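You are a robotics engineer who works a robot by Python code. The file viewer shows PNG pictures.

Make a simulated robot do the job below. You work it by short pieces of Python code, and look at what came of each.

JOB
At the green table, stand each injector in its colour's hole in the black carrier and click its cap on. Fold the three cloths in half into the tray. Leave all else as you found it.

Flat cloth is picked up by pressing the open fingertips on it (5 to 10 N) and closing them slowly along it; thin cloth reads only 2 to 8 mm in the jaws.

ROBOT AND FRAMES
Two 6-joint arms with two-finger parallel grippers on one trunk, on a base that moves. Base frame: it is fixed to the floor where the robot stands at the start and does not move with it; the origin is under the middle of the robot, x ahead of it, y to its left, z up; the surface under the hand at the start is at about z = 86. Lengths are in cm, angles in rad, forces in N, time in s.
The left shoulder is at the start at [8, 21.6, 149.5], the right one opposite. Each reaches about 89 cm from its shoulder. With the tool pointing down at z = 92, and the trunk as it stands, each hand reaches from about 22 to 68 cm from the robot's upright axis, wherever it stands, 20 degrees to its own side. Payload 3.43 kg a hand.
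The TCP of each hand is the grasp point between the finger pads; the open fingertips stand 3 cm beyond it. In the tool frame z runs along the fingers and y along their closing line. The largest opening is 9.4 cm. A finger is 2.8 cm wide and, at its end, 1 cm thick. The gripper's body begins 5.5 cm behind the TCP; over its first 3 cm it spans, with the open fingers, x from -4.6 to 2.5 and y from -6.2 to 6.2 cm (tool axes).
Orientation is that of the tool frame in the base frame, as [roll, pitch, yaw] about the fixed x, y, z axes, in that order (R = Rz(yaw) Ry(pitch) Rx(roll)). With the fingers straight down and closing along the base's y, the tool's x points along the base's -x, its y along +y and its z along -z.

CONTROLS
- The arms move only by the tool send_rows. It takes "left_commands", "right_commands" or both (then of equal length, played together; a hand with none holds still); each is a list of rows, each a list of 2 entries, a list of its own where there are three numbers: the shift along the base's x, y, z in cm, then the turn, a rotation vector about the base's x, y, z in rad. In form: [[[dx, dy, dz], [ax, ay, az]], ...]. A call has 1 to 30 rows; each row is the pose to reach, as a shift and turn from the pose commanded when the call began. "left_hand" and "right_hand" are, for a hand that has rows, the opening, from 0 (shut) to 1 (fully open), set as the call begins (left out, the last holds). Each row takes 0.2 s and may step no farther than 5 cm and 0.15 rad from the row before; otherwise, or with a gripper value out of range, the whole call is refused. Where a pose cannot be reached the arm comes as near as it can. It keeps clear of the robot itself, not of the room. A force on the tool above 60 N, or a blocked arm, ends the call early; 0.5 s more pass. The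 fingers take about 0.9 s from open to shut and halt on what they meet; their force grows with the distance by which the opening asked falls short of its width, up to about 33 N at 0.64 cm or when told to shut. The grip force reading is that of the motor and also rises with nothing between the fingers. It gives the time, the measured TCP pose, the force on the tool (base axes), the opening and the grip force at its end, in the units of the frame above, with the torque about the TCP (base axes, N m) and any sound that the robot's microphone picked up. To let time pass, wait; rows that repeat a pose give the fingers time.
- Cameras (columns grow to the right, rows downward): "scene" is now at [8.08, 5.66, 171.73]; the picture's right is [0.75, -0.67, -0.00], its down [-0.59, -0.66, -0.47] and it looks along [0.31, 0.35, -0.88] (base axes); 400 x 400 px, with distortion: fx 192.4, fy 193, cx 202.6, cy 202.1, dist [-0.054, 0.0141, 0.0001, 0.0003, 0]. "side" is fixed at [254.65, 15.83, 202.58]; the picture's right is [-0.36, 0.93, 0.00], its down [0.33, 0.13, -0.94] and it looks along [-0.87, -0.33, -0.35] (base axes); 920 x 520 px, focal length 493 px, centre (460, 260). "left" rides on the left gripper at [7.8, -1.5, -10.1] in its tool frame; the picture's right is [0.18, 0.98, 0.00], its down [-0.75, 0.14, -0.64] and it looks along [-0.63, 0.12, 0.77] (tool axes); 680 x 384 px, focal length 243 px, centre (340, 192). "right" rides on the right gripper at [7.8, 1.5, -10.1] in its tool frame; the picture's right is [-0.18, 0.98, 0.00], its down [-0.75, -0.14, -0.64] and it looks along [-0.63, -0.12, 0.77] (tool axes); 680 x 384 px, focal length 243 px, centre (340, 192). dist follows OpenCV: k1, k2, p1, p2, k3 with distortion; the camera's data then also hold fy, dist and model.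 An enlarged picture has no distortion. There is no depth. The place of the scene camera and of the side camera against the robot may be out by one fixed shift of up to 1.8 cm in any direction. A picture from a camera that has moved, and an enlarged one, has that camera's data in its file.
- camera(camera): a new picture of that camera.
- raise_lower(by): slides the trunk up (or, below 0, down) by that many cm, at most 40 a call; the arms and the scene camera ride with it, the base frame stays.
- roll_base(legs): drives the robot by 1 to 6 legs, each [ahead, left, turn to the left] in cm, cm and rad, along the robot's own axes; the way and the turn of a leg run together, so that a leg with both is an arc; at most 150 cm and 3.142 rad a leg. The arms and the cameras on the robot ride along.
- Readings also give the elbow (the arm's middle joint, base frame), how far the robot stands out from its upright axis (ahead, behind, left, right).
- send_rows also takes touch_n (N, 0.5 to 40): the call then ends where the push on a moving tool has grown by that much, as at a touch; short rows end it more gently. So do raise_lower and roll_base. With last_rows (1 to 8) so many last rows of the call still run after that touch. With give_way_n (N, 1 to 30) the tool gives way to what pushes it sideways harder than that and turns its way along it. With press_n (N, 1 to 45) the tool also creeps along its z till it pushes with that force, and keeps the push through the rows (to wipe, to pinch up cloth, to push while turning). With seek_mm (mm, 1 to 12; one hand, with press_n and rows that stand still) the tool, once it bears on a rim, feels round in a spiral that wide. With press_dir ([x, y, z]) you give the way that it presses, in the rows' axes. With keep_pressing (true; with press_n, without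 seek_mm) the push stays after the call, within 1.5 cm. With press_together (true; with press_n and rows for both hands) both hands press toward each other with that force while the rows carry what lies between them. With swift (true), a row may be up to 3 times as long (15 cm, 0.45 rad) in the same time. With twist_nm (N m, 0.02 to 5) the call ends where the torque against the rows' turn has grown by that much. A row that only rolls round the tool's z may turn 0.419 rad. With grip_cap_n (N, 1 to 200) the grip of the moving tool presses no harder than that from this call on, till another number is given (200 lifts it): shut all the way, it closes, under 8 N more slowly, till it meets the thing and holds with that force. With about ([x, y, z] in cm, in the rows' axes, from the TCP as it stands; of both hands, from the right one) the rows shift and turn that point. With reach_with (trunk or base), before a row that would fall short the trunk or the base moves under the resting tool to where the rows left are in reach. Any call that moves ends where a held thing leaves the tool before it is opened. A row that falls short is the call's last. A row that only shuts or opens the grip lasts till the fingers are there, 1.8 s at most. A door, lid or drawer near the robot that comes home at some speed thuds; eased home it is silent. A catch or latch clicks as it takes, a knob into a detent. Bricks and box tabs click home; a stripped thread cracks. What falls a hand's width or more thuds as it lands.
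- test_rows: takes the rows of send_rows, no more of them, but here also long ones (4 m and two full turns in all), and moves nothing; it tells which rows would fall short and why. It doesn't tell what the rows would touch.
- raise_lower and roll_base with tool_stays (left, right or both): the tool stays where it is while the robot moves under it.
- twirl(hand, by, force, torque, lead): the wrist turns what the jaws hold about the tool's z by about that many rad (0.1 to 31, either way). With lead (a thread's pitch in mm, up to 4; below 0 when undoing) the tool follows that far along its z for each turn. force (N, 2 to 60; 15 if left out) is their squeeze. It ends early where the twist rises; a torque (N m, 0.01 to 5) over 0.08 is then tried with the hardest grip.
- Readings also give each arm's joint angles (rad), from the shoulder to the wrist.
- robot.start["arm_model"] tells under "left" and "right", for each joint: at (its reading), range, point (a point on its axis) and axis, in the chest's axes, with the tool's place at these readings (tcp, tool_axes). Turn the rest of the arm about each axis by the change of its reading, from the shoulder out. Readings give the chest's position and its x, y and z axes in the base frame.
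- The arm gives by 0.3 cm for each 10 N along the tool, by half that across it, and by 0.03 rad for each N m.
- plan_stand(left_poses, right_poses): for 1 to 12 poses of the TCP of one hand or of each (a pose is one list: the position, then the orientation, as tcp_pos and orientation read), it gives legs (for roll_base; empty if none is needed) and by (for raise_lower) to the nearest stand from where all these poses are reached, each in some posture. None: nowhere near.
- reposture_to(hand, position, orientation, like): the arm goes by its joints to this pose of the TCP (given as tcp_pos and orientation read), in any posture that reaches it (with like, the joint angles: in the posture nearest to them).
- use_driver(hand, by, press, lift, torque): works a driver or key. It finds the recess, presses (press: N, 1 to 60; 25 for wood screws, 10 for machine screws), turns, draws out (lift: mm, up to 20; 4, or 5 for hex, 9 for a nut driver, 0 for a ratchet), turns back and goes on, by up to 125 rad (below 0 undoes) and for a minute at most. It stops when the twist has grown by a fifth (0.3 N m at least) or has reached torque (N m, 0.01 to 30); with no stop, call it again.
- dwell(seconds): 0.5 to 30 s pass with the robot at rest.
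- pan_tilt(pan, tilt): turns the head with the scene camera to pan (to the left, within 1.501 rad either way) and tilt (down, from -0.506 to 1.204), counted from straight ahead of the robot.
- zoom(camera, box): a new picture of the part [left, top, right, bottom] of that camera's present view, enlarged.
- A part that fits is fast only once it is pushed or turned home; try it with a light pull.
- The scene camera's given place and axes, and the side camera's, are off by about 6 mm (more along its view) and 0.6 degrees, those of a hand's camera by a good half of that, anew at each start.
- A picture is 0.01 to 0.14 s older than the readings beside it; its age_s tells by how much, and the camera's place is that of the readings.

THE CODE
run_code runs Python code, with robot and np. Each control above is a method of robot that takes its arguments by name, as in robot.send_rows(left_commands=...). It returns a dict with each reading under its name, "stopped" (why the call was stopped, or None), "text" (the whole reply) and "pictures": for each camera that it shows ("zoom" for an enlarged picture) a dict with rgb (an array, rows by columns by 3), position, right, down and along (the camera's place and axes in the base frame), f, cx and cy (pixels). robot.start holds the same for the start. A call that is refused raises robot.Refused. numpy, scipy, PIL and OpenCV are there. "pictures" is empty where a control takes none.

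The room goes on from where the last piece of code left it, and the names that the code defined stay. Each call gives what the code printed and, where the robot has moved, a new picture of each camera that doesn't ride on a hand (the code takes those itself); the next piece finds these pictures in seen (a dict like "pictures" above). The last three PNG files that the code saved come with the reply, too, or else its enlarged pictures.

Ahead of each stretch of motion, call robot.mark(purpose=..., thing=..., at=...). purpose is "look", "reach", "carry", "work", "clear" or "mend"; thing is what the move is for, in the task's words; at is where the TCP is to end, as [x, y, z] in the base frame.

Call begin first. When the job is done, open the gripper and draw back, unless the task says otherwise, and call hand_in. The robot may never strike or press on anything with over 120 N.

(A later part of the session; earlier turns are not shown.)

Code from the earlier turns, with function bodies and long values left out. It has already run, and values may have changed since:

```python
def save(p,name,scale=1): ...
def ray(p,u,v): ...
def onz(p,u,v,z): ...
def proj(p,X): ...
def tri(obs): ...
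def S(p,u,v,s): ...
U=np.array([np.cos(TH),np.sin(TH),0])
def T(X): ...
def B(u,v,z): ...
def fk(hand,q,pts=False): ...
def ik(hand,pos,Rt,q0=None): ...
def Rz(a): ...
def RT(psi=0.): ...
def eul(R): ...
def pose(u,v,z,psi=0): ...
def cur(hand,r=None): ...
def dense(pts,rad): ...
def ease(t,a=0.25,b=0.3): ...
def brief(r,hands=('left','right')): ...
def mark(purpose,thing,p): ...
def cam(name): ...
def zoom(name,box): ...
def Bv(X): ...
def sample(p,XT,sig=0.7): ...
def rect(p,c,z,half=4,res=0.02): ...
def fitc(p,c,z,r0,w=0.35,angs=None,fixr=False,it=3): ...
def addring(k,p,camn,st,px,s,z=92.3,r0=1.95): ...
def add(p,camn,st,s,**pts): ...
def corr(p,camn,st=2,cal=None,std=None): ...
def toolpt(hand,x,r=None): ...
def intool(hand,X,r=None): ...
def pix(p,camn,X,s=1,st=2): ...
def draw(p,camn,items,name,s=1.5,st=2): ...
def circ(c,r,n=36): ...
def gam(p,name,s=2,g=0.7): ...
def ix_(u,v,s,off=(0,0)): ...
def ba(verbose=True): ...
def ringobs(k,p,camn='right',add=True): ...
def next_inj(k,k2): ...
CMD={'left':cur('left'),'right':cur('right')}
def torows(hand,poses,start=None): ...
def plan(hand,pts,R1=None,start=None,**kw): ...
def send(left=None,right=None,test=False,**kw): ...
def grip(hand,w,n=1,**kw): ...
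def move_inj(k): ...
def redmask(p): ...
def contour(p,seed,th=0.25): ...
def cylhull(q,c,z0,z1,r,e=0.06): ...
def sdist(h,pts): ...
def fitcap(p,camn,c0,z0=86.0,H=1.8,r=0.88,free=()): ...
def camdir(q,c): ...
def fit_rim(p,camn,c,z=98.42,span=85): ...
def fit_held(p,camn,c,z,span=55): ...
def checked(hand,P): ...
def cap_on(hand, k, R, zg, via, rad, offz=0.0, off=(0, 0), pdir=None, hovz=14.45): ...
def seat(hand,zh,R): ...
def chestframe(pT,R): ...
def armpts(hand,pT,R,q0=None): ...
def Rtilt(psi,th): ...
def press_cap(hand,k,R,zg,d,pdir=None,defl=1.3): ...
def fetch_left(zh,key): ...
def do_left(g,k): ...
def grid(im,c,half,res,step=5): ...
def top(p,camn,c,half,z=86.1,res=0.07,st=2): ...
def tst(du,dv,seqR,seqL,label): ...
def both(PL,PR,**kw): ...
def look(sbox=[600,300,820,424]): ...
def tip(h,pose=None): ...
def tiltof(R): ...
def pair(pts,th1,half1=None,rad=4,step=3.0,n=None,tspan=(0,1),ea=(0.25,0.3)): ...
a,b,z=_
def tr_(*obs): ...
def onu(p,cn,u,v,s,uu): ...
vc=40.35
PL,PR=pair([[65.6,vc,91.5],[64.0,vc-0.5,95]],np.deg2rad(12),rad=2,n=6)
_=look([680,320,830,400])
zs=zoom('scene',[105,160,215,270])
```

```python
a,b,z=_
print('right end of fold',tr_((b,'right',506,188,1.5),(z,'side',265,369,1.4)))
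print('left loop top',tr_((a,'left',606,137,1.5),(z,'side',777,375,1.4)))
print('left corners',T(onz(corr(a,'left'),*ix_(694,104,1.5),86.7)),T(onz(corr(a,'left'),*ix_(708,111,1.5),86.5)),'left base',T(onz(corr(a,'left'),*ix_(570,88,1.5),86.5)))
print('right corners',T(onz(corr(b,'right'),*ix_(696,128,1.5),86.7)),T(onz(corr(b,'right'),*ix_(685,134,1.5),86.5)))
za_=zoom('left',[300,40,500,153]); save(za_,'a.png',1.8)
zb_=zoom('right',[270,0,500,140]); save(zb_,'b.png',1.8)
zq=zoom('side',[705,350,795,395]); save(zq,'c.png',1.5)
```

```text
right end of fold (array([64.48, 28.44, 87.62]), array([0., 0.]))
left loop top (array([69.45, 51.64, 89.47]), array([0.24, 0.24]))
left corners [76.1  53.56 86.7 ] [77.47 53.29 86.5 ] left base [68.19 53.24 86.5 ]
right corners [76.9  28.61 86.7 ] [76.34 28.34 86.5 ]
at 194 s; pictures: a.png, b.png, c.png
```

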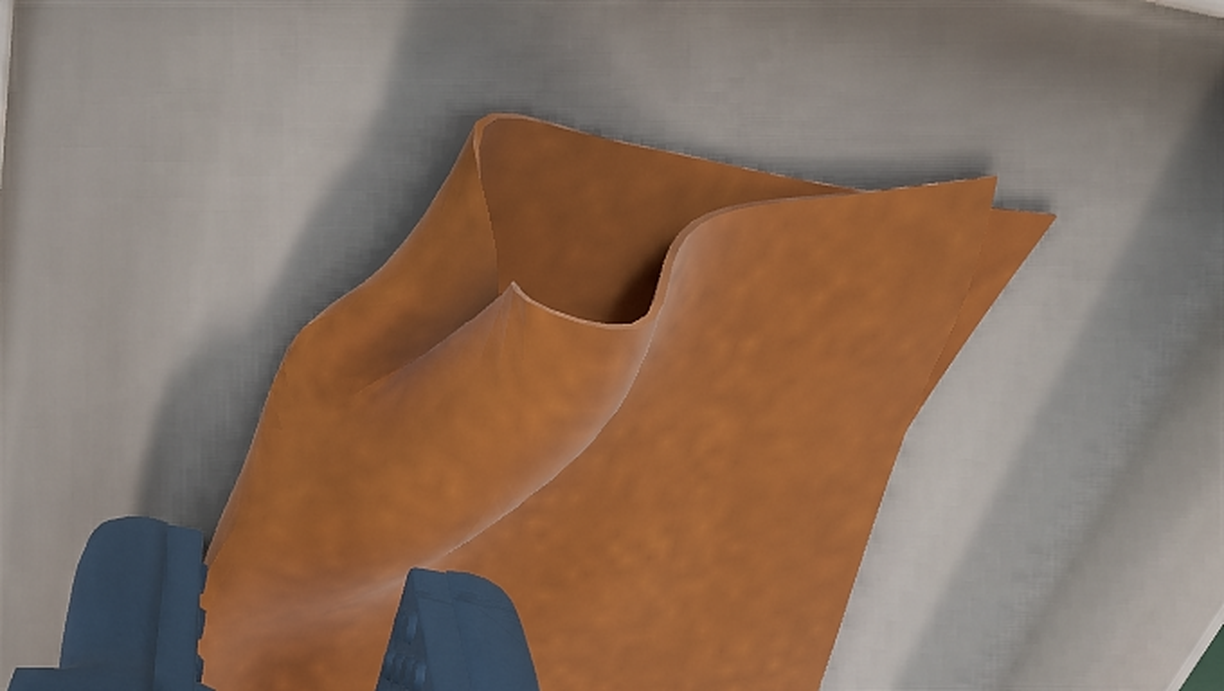

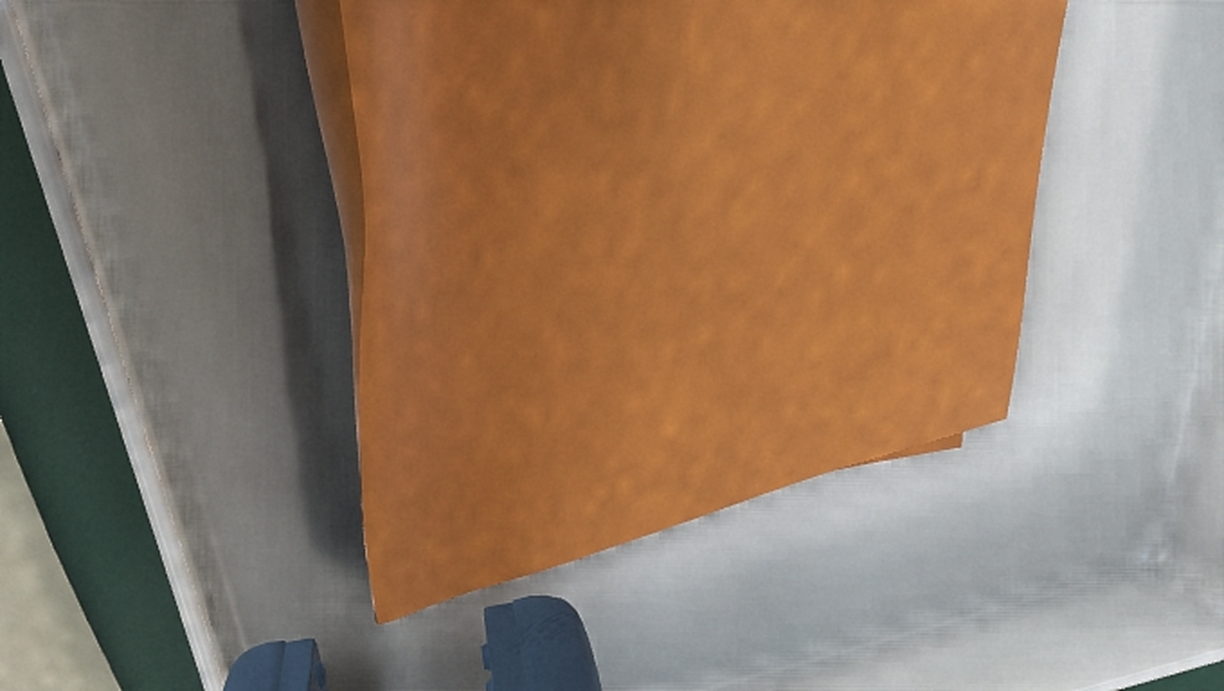

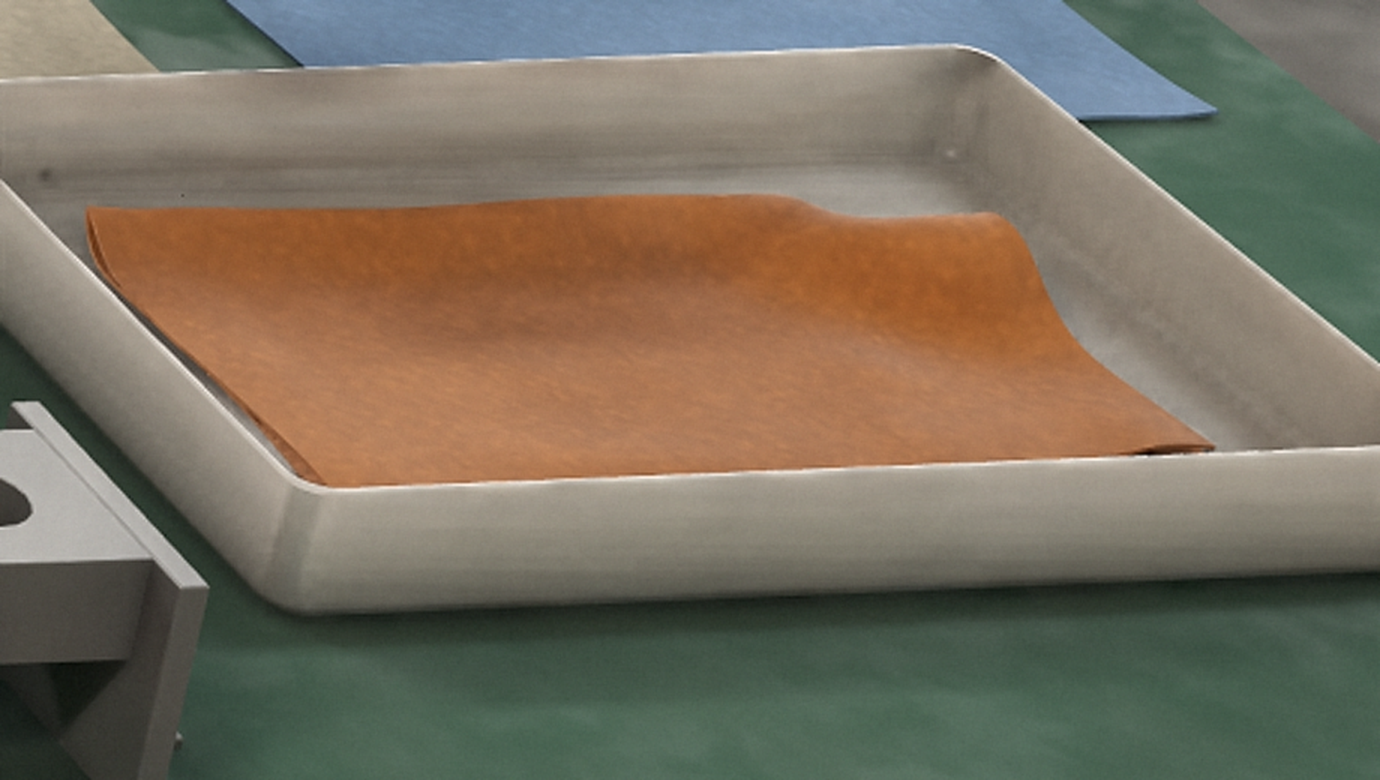

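```python
print('crease apex ray',[T(onz(corr(za_,'left'),*ix_(513,283,1.8),zz)) for zz in (88.8,89.3,89.8)],'far top',[T(onz(corr(za_,'left'),*ix_(645,322,1.8),zz)) for zz in (88.8,89.3,89.8)])
R12=Rtilt(-np.pi/2,np.deg2rad(12)); o12=3*T(R12[:,2])
def tp(u,v,z,o=o12): return np.array([u,v,z])-o
mark('work','orange cloth',tp(66.3,51.4,86.9))
send(left=checked('left',plan('left',[tp(69.8,51.4,93),tp(69.7,51.4,90.6)],R12,rad=2,step=2)),lh=0)
r=send(left=checked('left',plan('left',[tp(69.0,51.4,89.4),tp(67.1,51.4,88.3),tp(66.3,51.4,86.95)],R12,rad=1,step=0.9)),touch_n=7)
za_=zoom('left',[280,40,520,175]); save(za_,'a.png',1.6)
zq=zoom('side',[705,345,795,395]); save(zq,'c.png',1.3)
```

```text
crease apex ray [array([68.11, 51.82, 88.8 ]), array([67.87, 51.95, 89.3 ]), array([67.64, 52.08, 89.8 ])] far top [array([70.12, 51.56, 88.8 ]), array([69.83, 51.7 , 89.3 ]), array([69.54, 51.84, 89.8 ])]
t 195.9 stopped: None chest 149.48
  left [69.07 51.45 93.47] rot [0.17, -0.162, -1.564] F [-0.21 -0.23  0.  ] w 0.0 g 24.9
  > left joints allow a turn about the tool's z of: [1.222, -4.712]
t 198.4 stopped: None chest 149.48
  left [65.67 51.51 89.9 ] rot [0.17, -0.162, -1.564] F [0.26 0.1  0.7 ] w 0.0 g 25.9
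  > left joints allow a turn about the tool's z of: [1.222, -4.712]
at 199 s; pictures: scene, side, a.png, c.png
```

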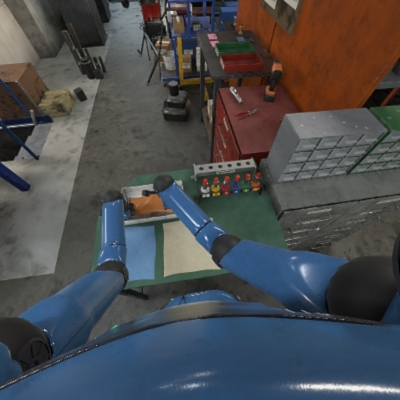

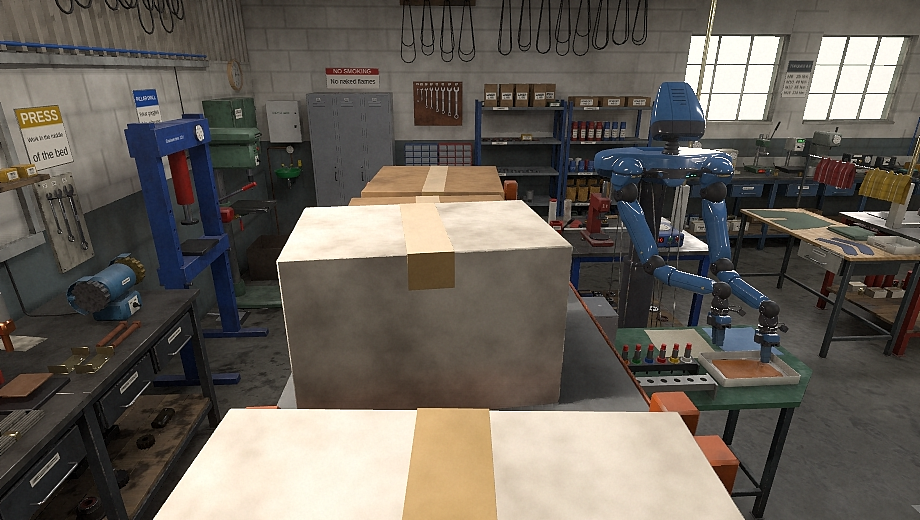

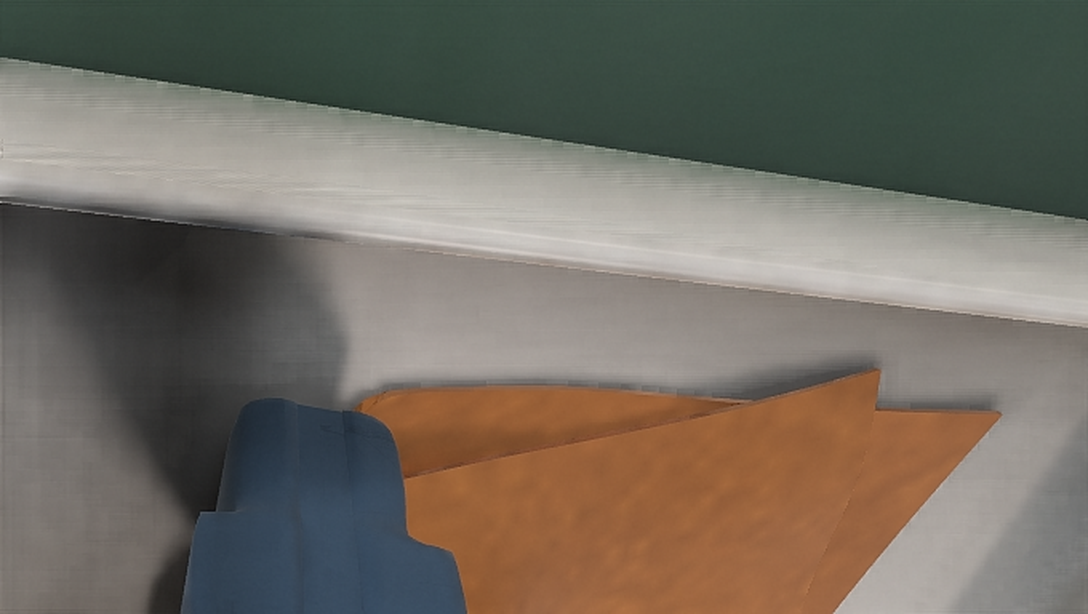

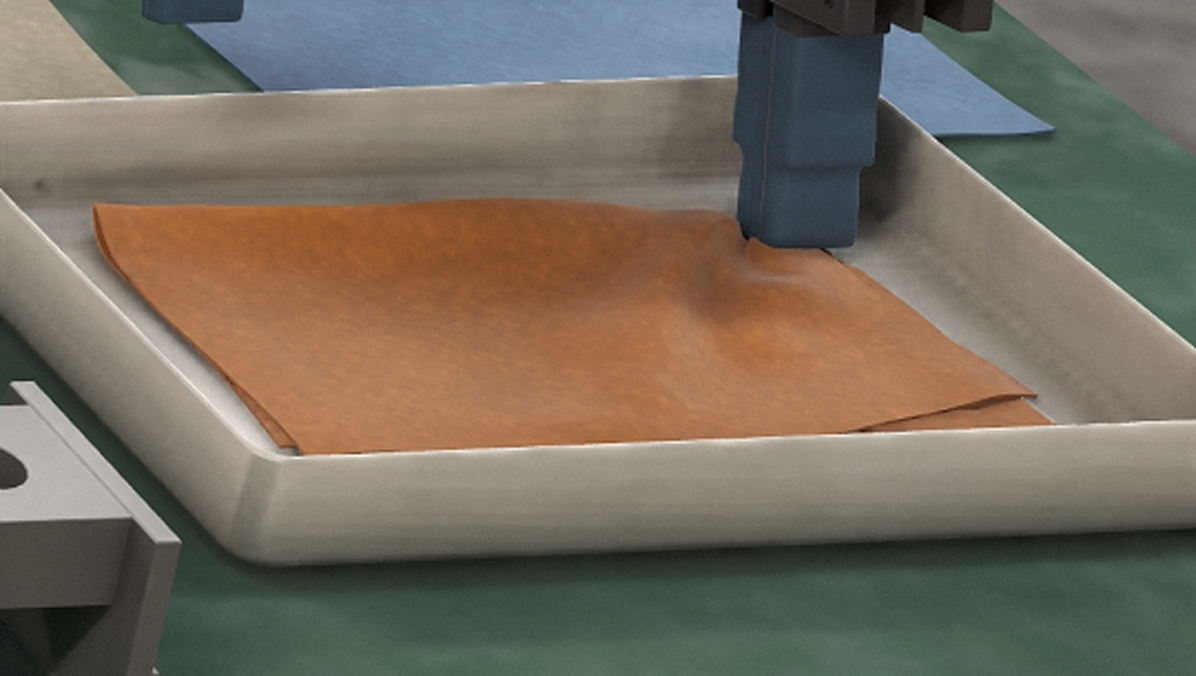

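```python
print('corners',T(onz(corr(za_,'left'),*ix_(878,370,1.6),86.8)),T(onz(corr(za_,'left'),*ix_(1000,412,1.6),86.5)))
mark('clear','orange cloth',tp(65,50.5,94))
send(left=checked('left',plan('left',[tp(66.3,51.4,91),tp(65,50.5,94.5)],R12,rad=2,step=2.2)))
za_=zoom('left',[280,30,520,165]); save(za_,'a.png',1.6)
zq=zoom('side',[705,345,795,395]); save(zq,'c.png',1.3)
```

```text
corners [74.36 54.13 86.8 ] [77.31 53.56 86.5 ]
t 200.1 stopped: None chest 149.48
  left [64.35 50.55 97.36] rot [0.172, -0.161, -1.564] F [ 0.34  0.51 -1.3 ] w 0.0 g 24.9
  > left joints allow a turn about the tool's z of: [1.222, -4.538]
at 200 s; pictures: scene, side, a.png, c.png
```

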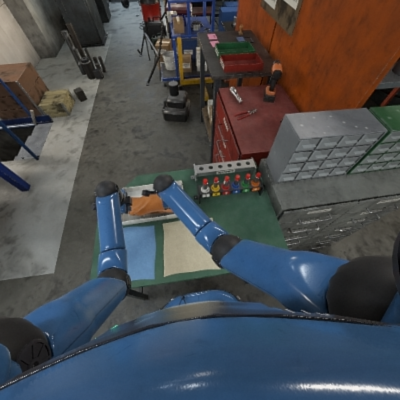

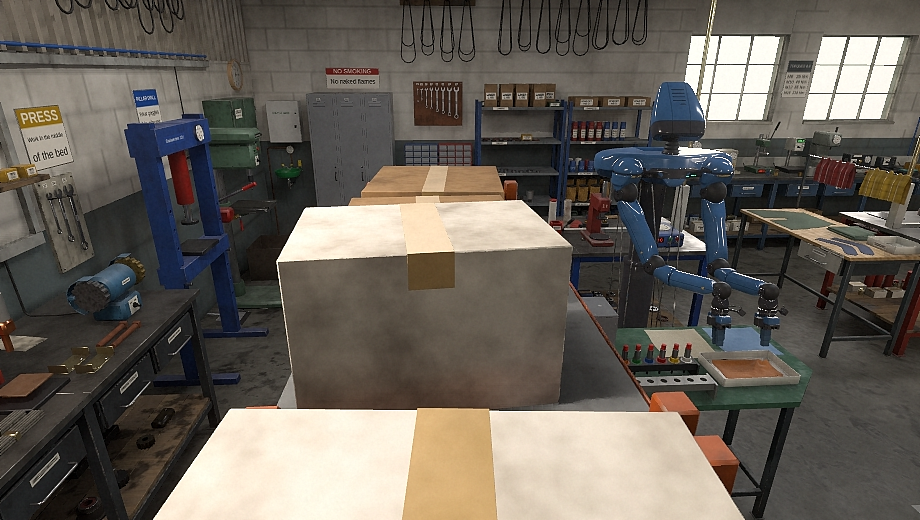

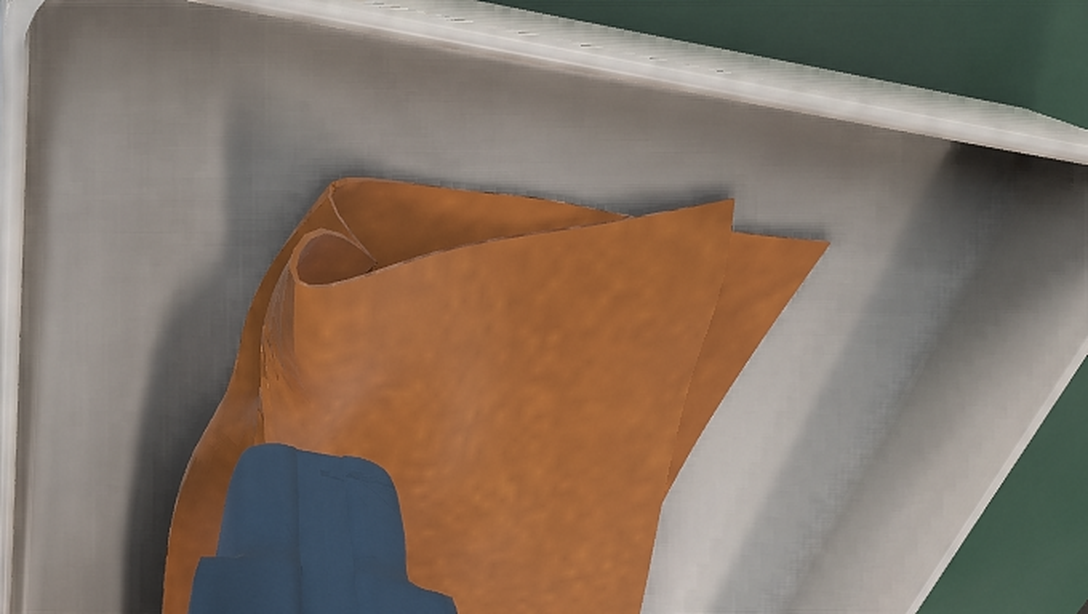

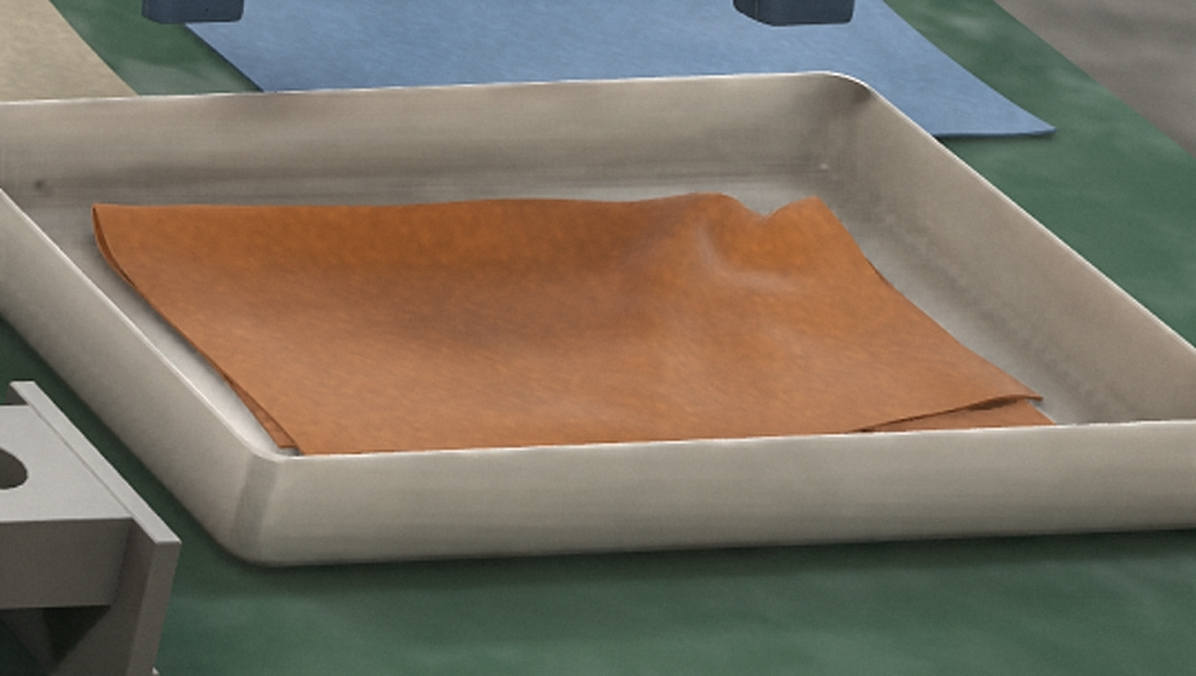

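```python
print('corners',T(onz(corr(za_,'left'),*ix_(733,199,1.6),86.8)),T(onz(corr(za_,'left'),*ix_(829,242,1.6),86.5)))
mark('mend','orange cloth',tp(75.3,51.3,86.85))
send(left=checked('left',plan('left',[tp(72.4,51.3,91.5),tp(72.4,51.3,87.3)],R12,rad=2.5,step=2.2)))
c=CMD['left'][0].copy()
r=send(left=[(c,R12)]*3,press_n=3,press_dir=[0,0,-1]); print(tip('left',cur('left')))
z0=zoom('left',[280,60,520,195]); save(z0,'a.png',1.4)
c=CMD['left'][0].copy()
r=send(left=[(c+[d,0,0],CMD['left'][1]) for d in (0.3,0.6,0.9,1.2)],press_n=3,press_dir=[0,0,-1]); print(tip('left',cur('left')))
z1=zoom('left',[280,60,520,195]); save(z1,'b.png',1.4)
zq=zoom('side',[705,345,795,395]); save(zq,'c.png',1.3)
```

```text
corners [74.69 54.16 86.8 ] [77.47 53.63 86.5 ]
t 202.0 stopped: None chest 149.48
  left [71.78 51.41 90.19] rot [0.169, -0.161, -1.564] F [-1.2  -0.22 -1.2 ] w 0.0 g 25.1
  > left joints allow a turn about the tool's z of: [1.222, -4.712]
t 202.9 stopped: None chest 149.49
  left [71.79 51.35 89.82] rot [0.172, -0.161, -1.564] F [-1.75  0.25  1.3 ] w 0.0 g 25.3
  > left joints allow a turn about the tool's z of: [1.222, -4.712]
[72.43 51.37 86.89]
t 204.0 stopped: None chest 149.48
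  left [72.91 51.39 89.8 ] rot [0.172, -0.161, -1.564] F [-2.04 -0.39  3.2 ] w 0.0 g 25.2
  > left joints allow a turn about the tool's z of: [1.222, -4.712]
[73.54 51.41 86.87]
at 204 s; pictures: scene, side, a.png, b.png, c.png
```

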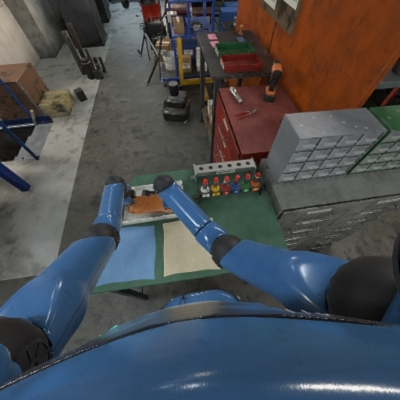

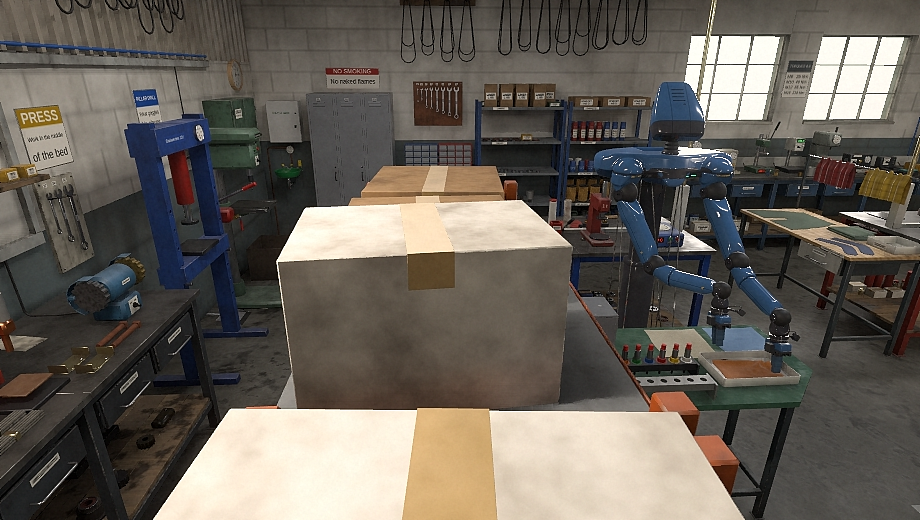

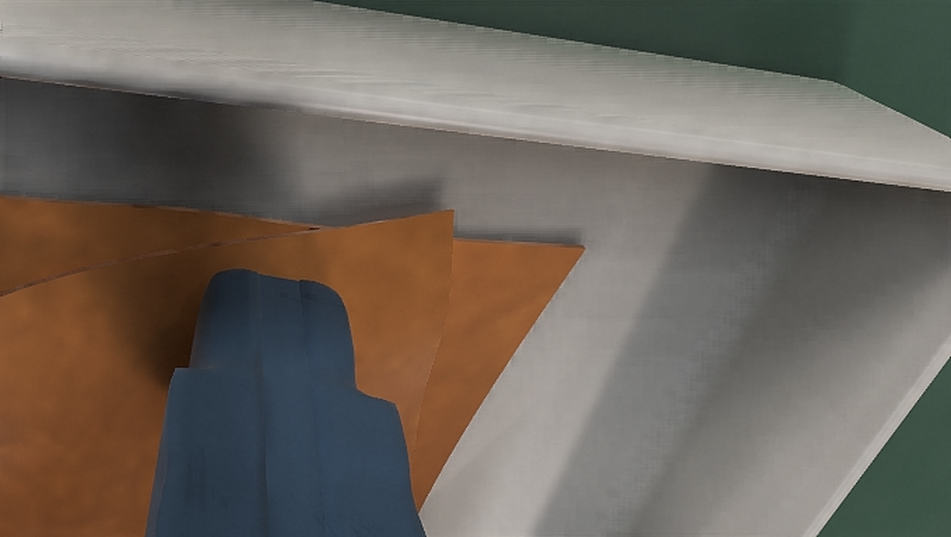

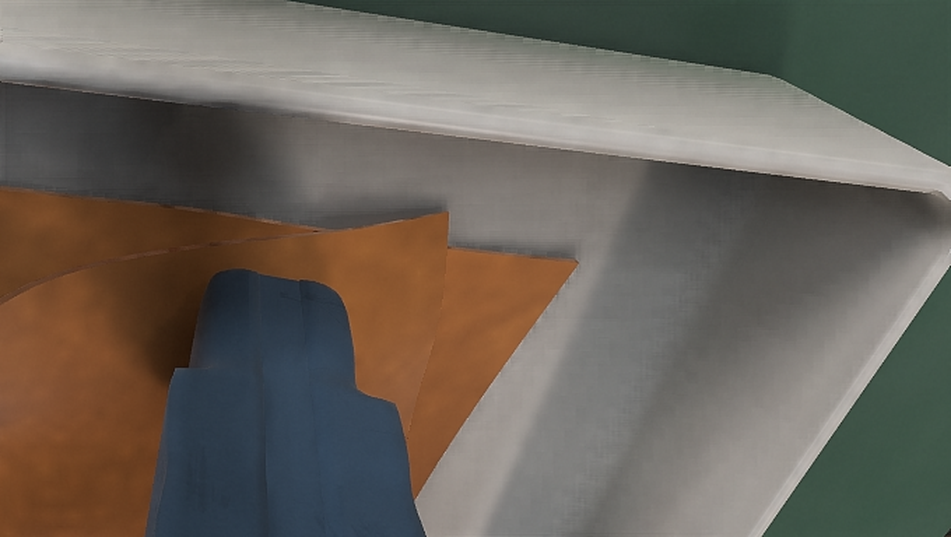

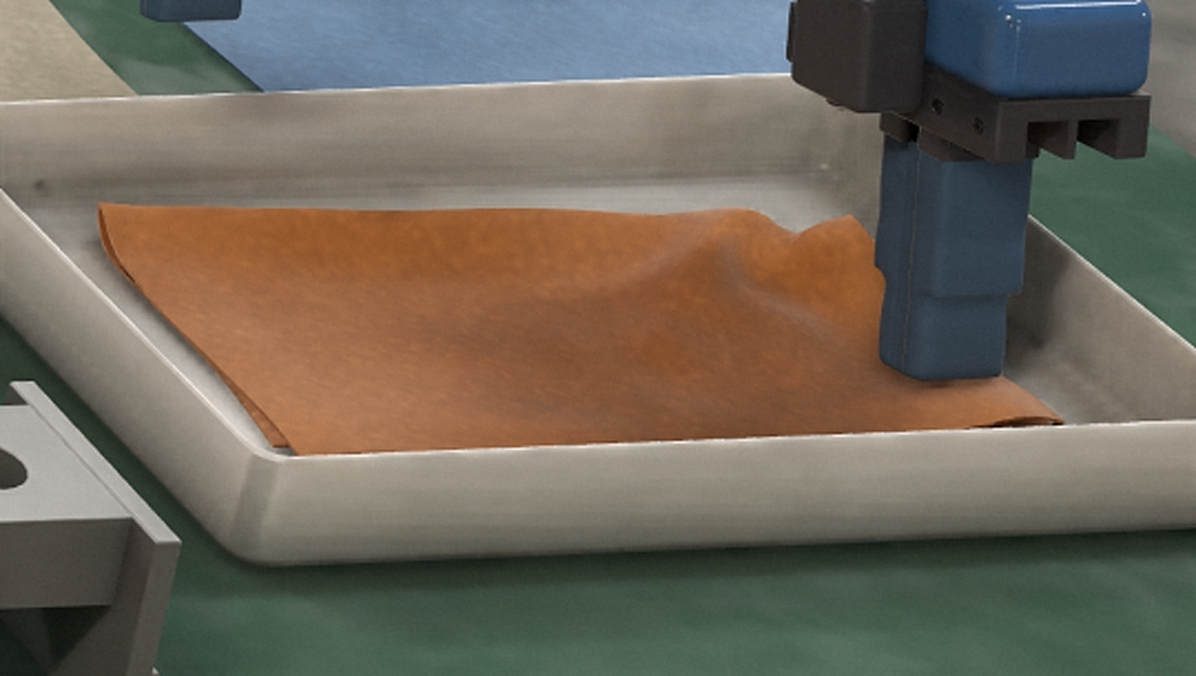

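```python
mark('mend','orange cloth',tp(66,51.3,90.5))
send(left=checked('left',plan('left',[tp(73.4,51.4,90.5),tp(69.5,51.3,92.0)],R12,rad=2,step=2)))
CMD['left']=(cur('left')[0],CMD['left'][1])
zA=zoom('left',[240,50,500,197]); save(zA,'a.png',1.8)
send(left=checked('left',plan('left',[tp(65.6,51.3,91.5),tp(65.3,51.3,90.0)],R12,rad=1.5,step=2)))
zB=zoom('left',[290,60,550,207]); save(zB,'b.png',1.8)
zq=zoom('side',[725,352,795,392]); save(zq,'c.png',1.4)
```

```text
t 205.5 stopped: None chest 149.49
  left [68.94 51.25 94.78] rot [0.165, -0.168, -1.563] F [ 0.39  0.37 -0.8 ] w 0.0 g 25.3
  > left joints allow a turn about the tool's z of: [1.222, -4.712]
t 206.7 stopped: None chest 149.48
  left [64.68 51.35 92.86] rot [0.165, -0.168, -1.563] F [ 0.69  0.79 -0.5 ] w 0.0 g 25.3
  > left joints allow a turn about the tool's z of: [1.222, -4.712]
at 207 s; pictures: scene, side, a.png, b.png, c.png
```

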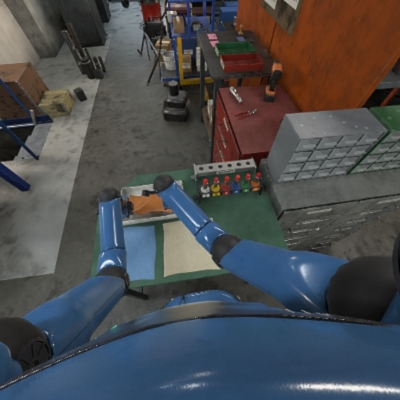

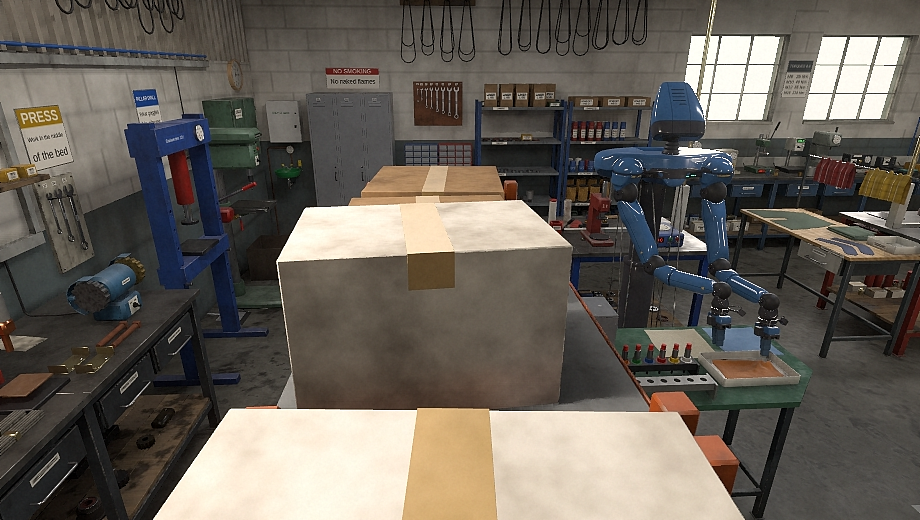

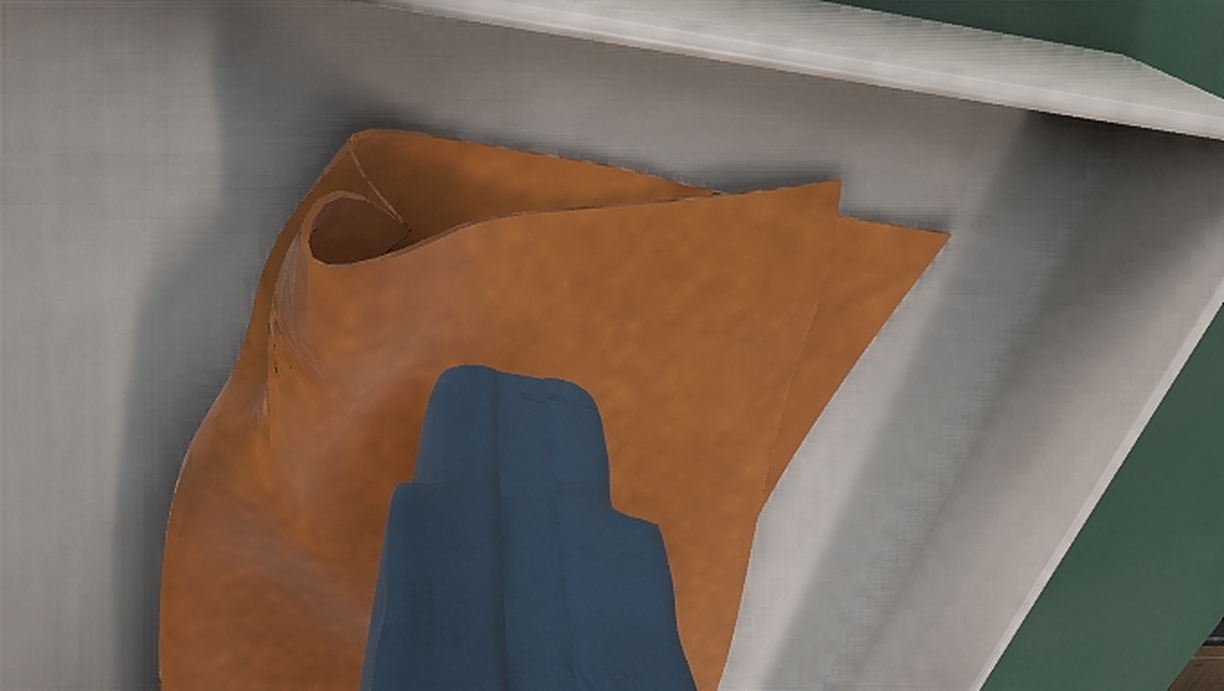

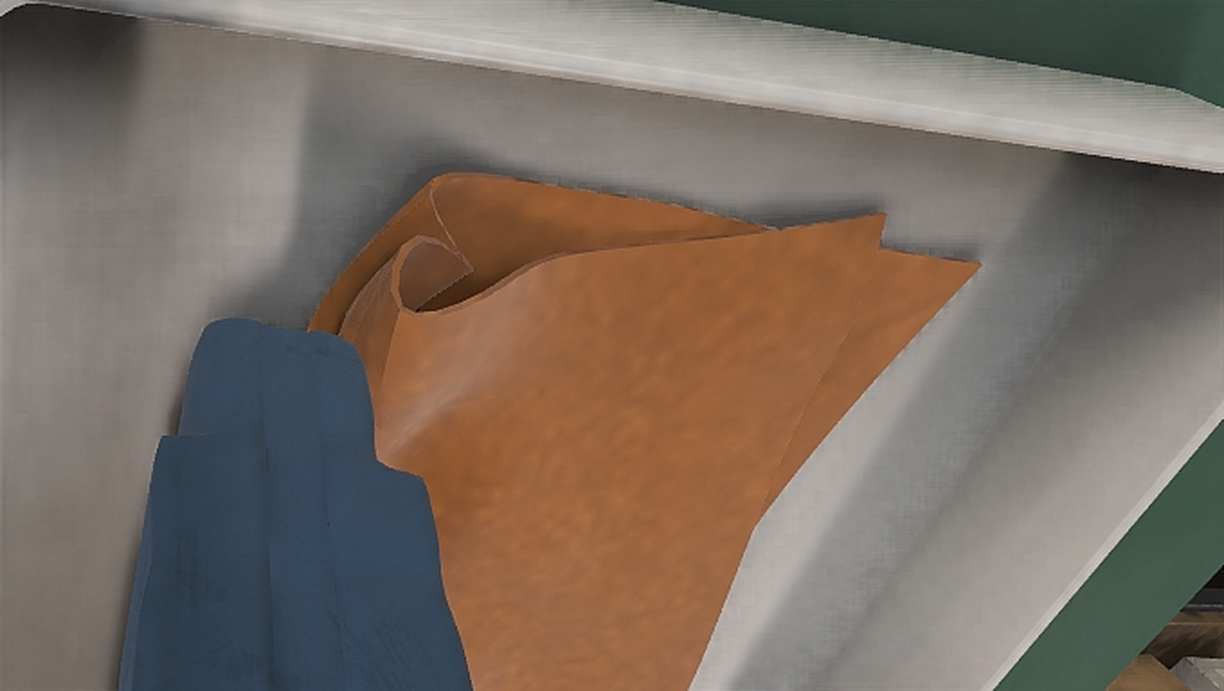

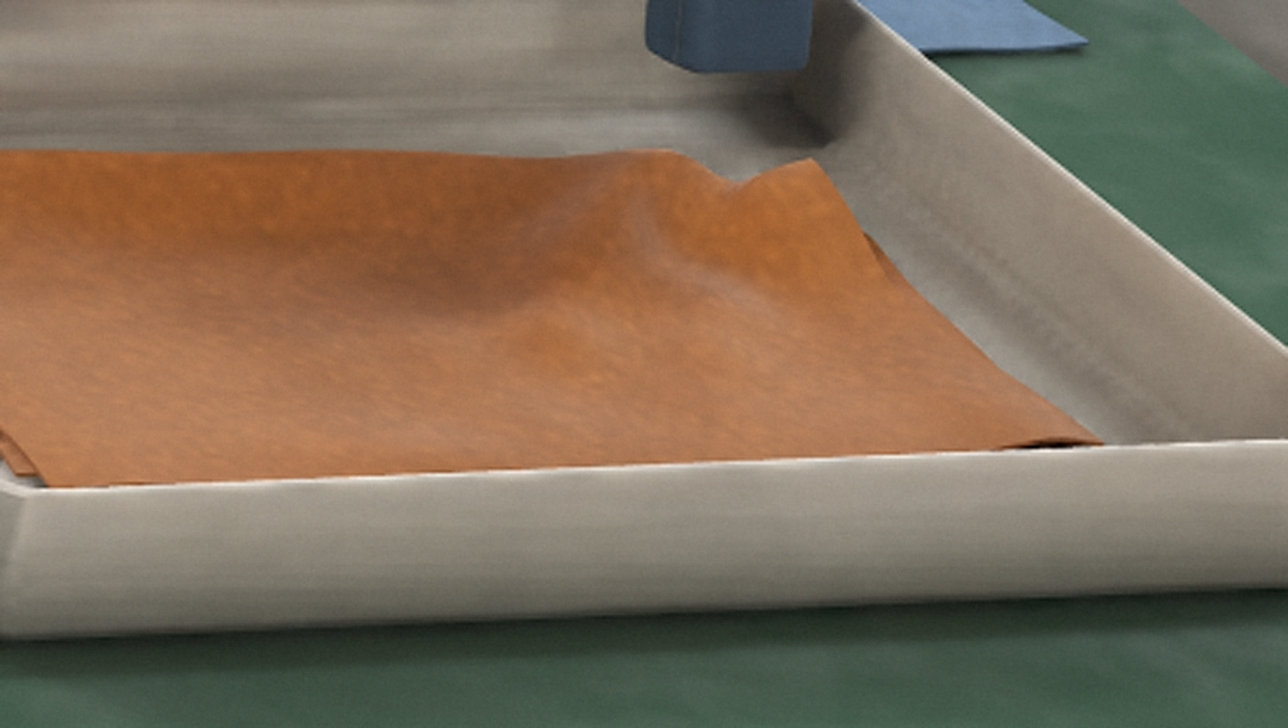

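```python
for nm,qa,qb in (('bottom bend',(354,135),(433,180)),('crease',(411,230),(472,271)),('loop low',(335,193),(420,238)),('loop top',(322,263),(412,310)),('top corner',(840,181),(886,213)),('bottom corner',(950,235),(981,265)),('edge cross',(757,517),(755,528))):
    print(nm,tr_((zA,'left',*qa,1.8),(zB,'left',*qb,1.8)))
print('loop top w side',tr_((zA,'left',322,263,1.8),(zB,'left',412,310,1.8),(zq,'side',813,159,1.4)))
for zz in (88,88.5,89): print(zz,T(onz(corr(zq,'side'),*ix_(660,150,1.4),zz)),T(onz(corr(zq,'side'),*ix_(740,184,1.4),zz)),T(onz(corr(zA,'left'),*ix_(185,460,1.8),zz)))
```

```text
bottom bend (array([68.02, 53.74, 86.91]), array([0., 0.]))
crease (array([69.04, 52.51, 87.  ]), array([0.01, 0.01]))
loop low (array([67.72, 53.17, 87.68]), array([0.01, 0.01]))
loop top (array([67.51, 52.49, 88.54]), array([0.01, 0.01]))
top corner (array([75.98, 54.03, 86.78]), array([0.02, 0.02]))
bottom corner (array([78.39, 53.42, 86.84]), array([0., 0.]))
edge cross (array([76.82, 47.82, 87.02]), array([0.1, 0.1]))
loop top w side (array([67.5 , 52.45, 88.5 ]), array([0.03, 0.05, 0.08]))
88 [66.09 49.66 88.  ] [67.61 50.61 88.  ] [65.79 48.9  88.  ]
88.5 [66.85 49.05 88.5 ] [68.36 50.   88.5 ] [65.77 49.2  88.5 ]
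89 [67.6  48.44 89.  ] [69.11 49.38 89.  ] [65.74 49.51 89.  ]
at 207 s; pictures: none, as the robot has not moved
```

```python
mark('mend','orange cloth',tp(68.3,52.2,87.6))
send(left=checked('left',plan('left',[tp(65.2,52.2,87.65),tp(68.3,52.2,87.6)],R12,rad=0.8,step=1.0)))
zB=zoom('left',[290,80,550,227]); save(zB,'b.png',1.6)
zq=zoom('side',[725,352,795,392]); save(zq,'c.png',1.3)
```

```text
t 208.7 stopped: None chest 149.48
  left [67.7  52.24 90.55] rot [0.163, -0.166, -1.563] F [-0.16  0.62 -1.7 ] w 0.0 g 25.3
  > left joints allow a turn about the tool's z of: [1.222, -4.712]
at 209 s; pictures: scene, side, b.png, c.png
```

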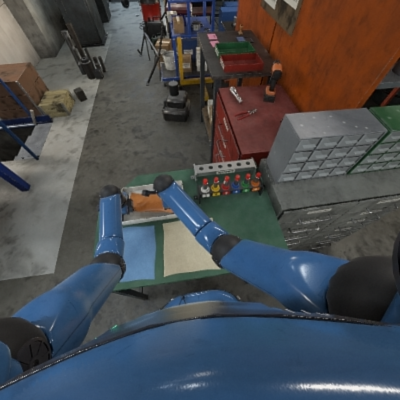

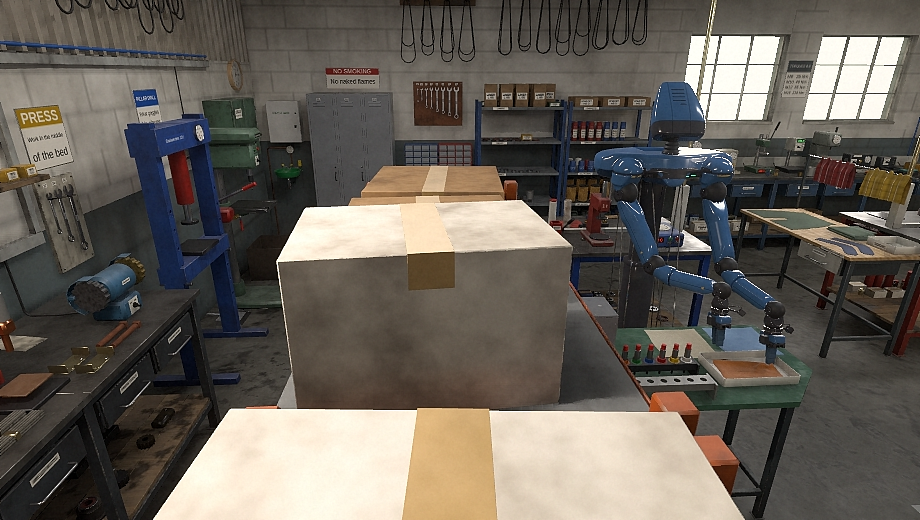

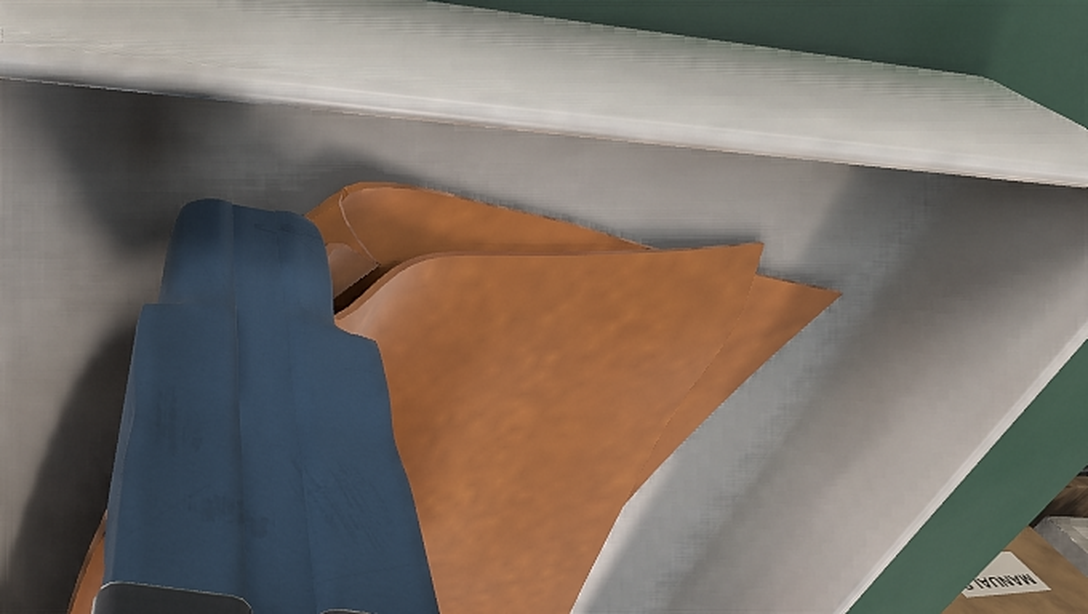

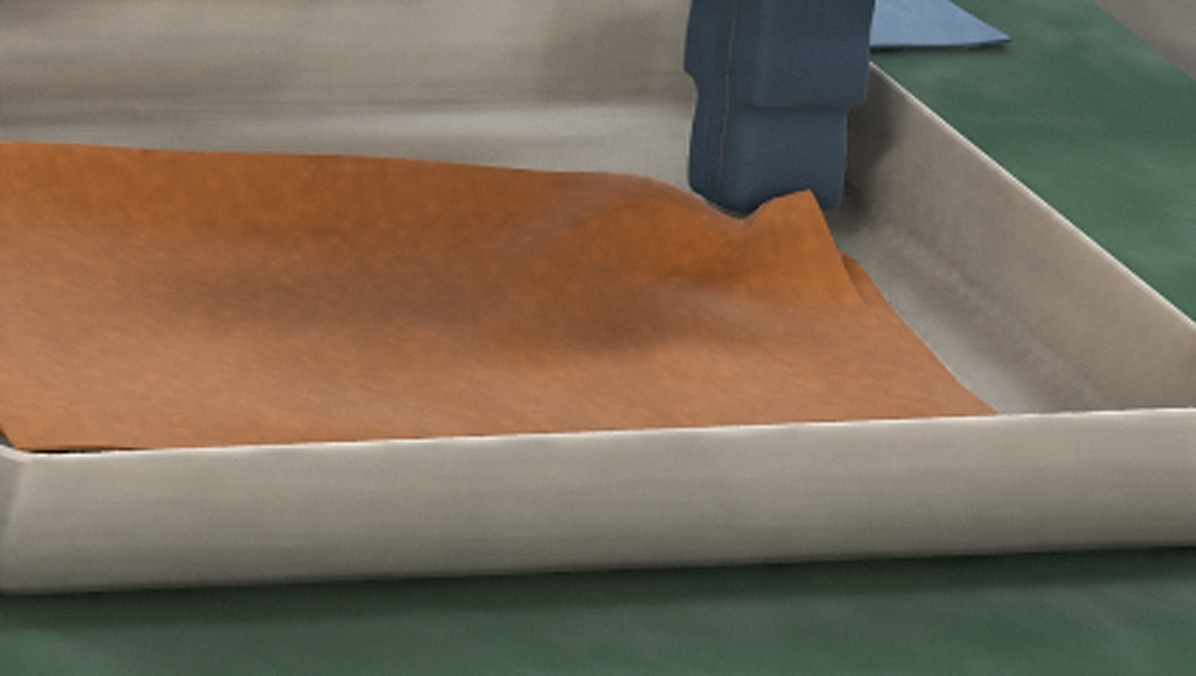

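```python
q=corr(zB,'left')
print('top',T(onz(q,*ix_(762,243,1.6),86.8)),'bottom',T(onz(q,*ix_(841,294,1.6),86.8)),'bend',T(onz(q,*ix_(344,188,1.6),86.9)))
b=zoom('right',[270,0,520,160]); save(b,'b.png',1.5)
zs=zoom('scene',[110,170,200,260]); save(zs,'c.png',2.2)
a=cam('left'); save(a,'a.png',1.6)
```

```text
top [77.72 53.35 86.8 ] bottom [80.09 52.48 86.8 ] bend [69.83 53.72 86.9 ]
at 209 s; pictures: b.png, c.png, a.png
```

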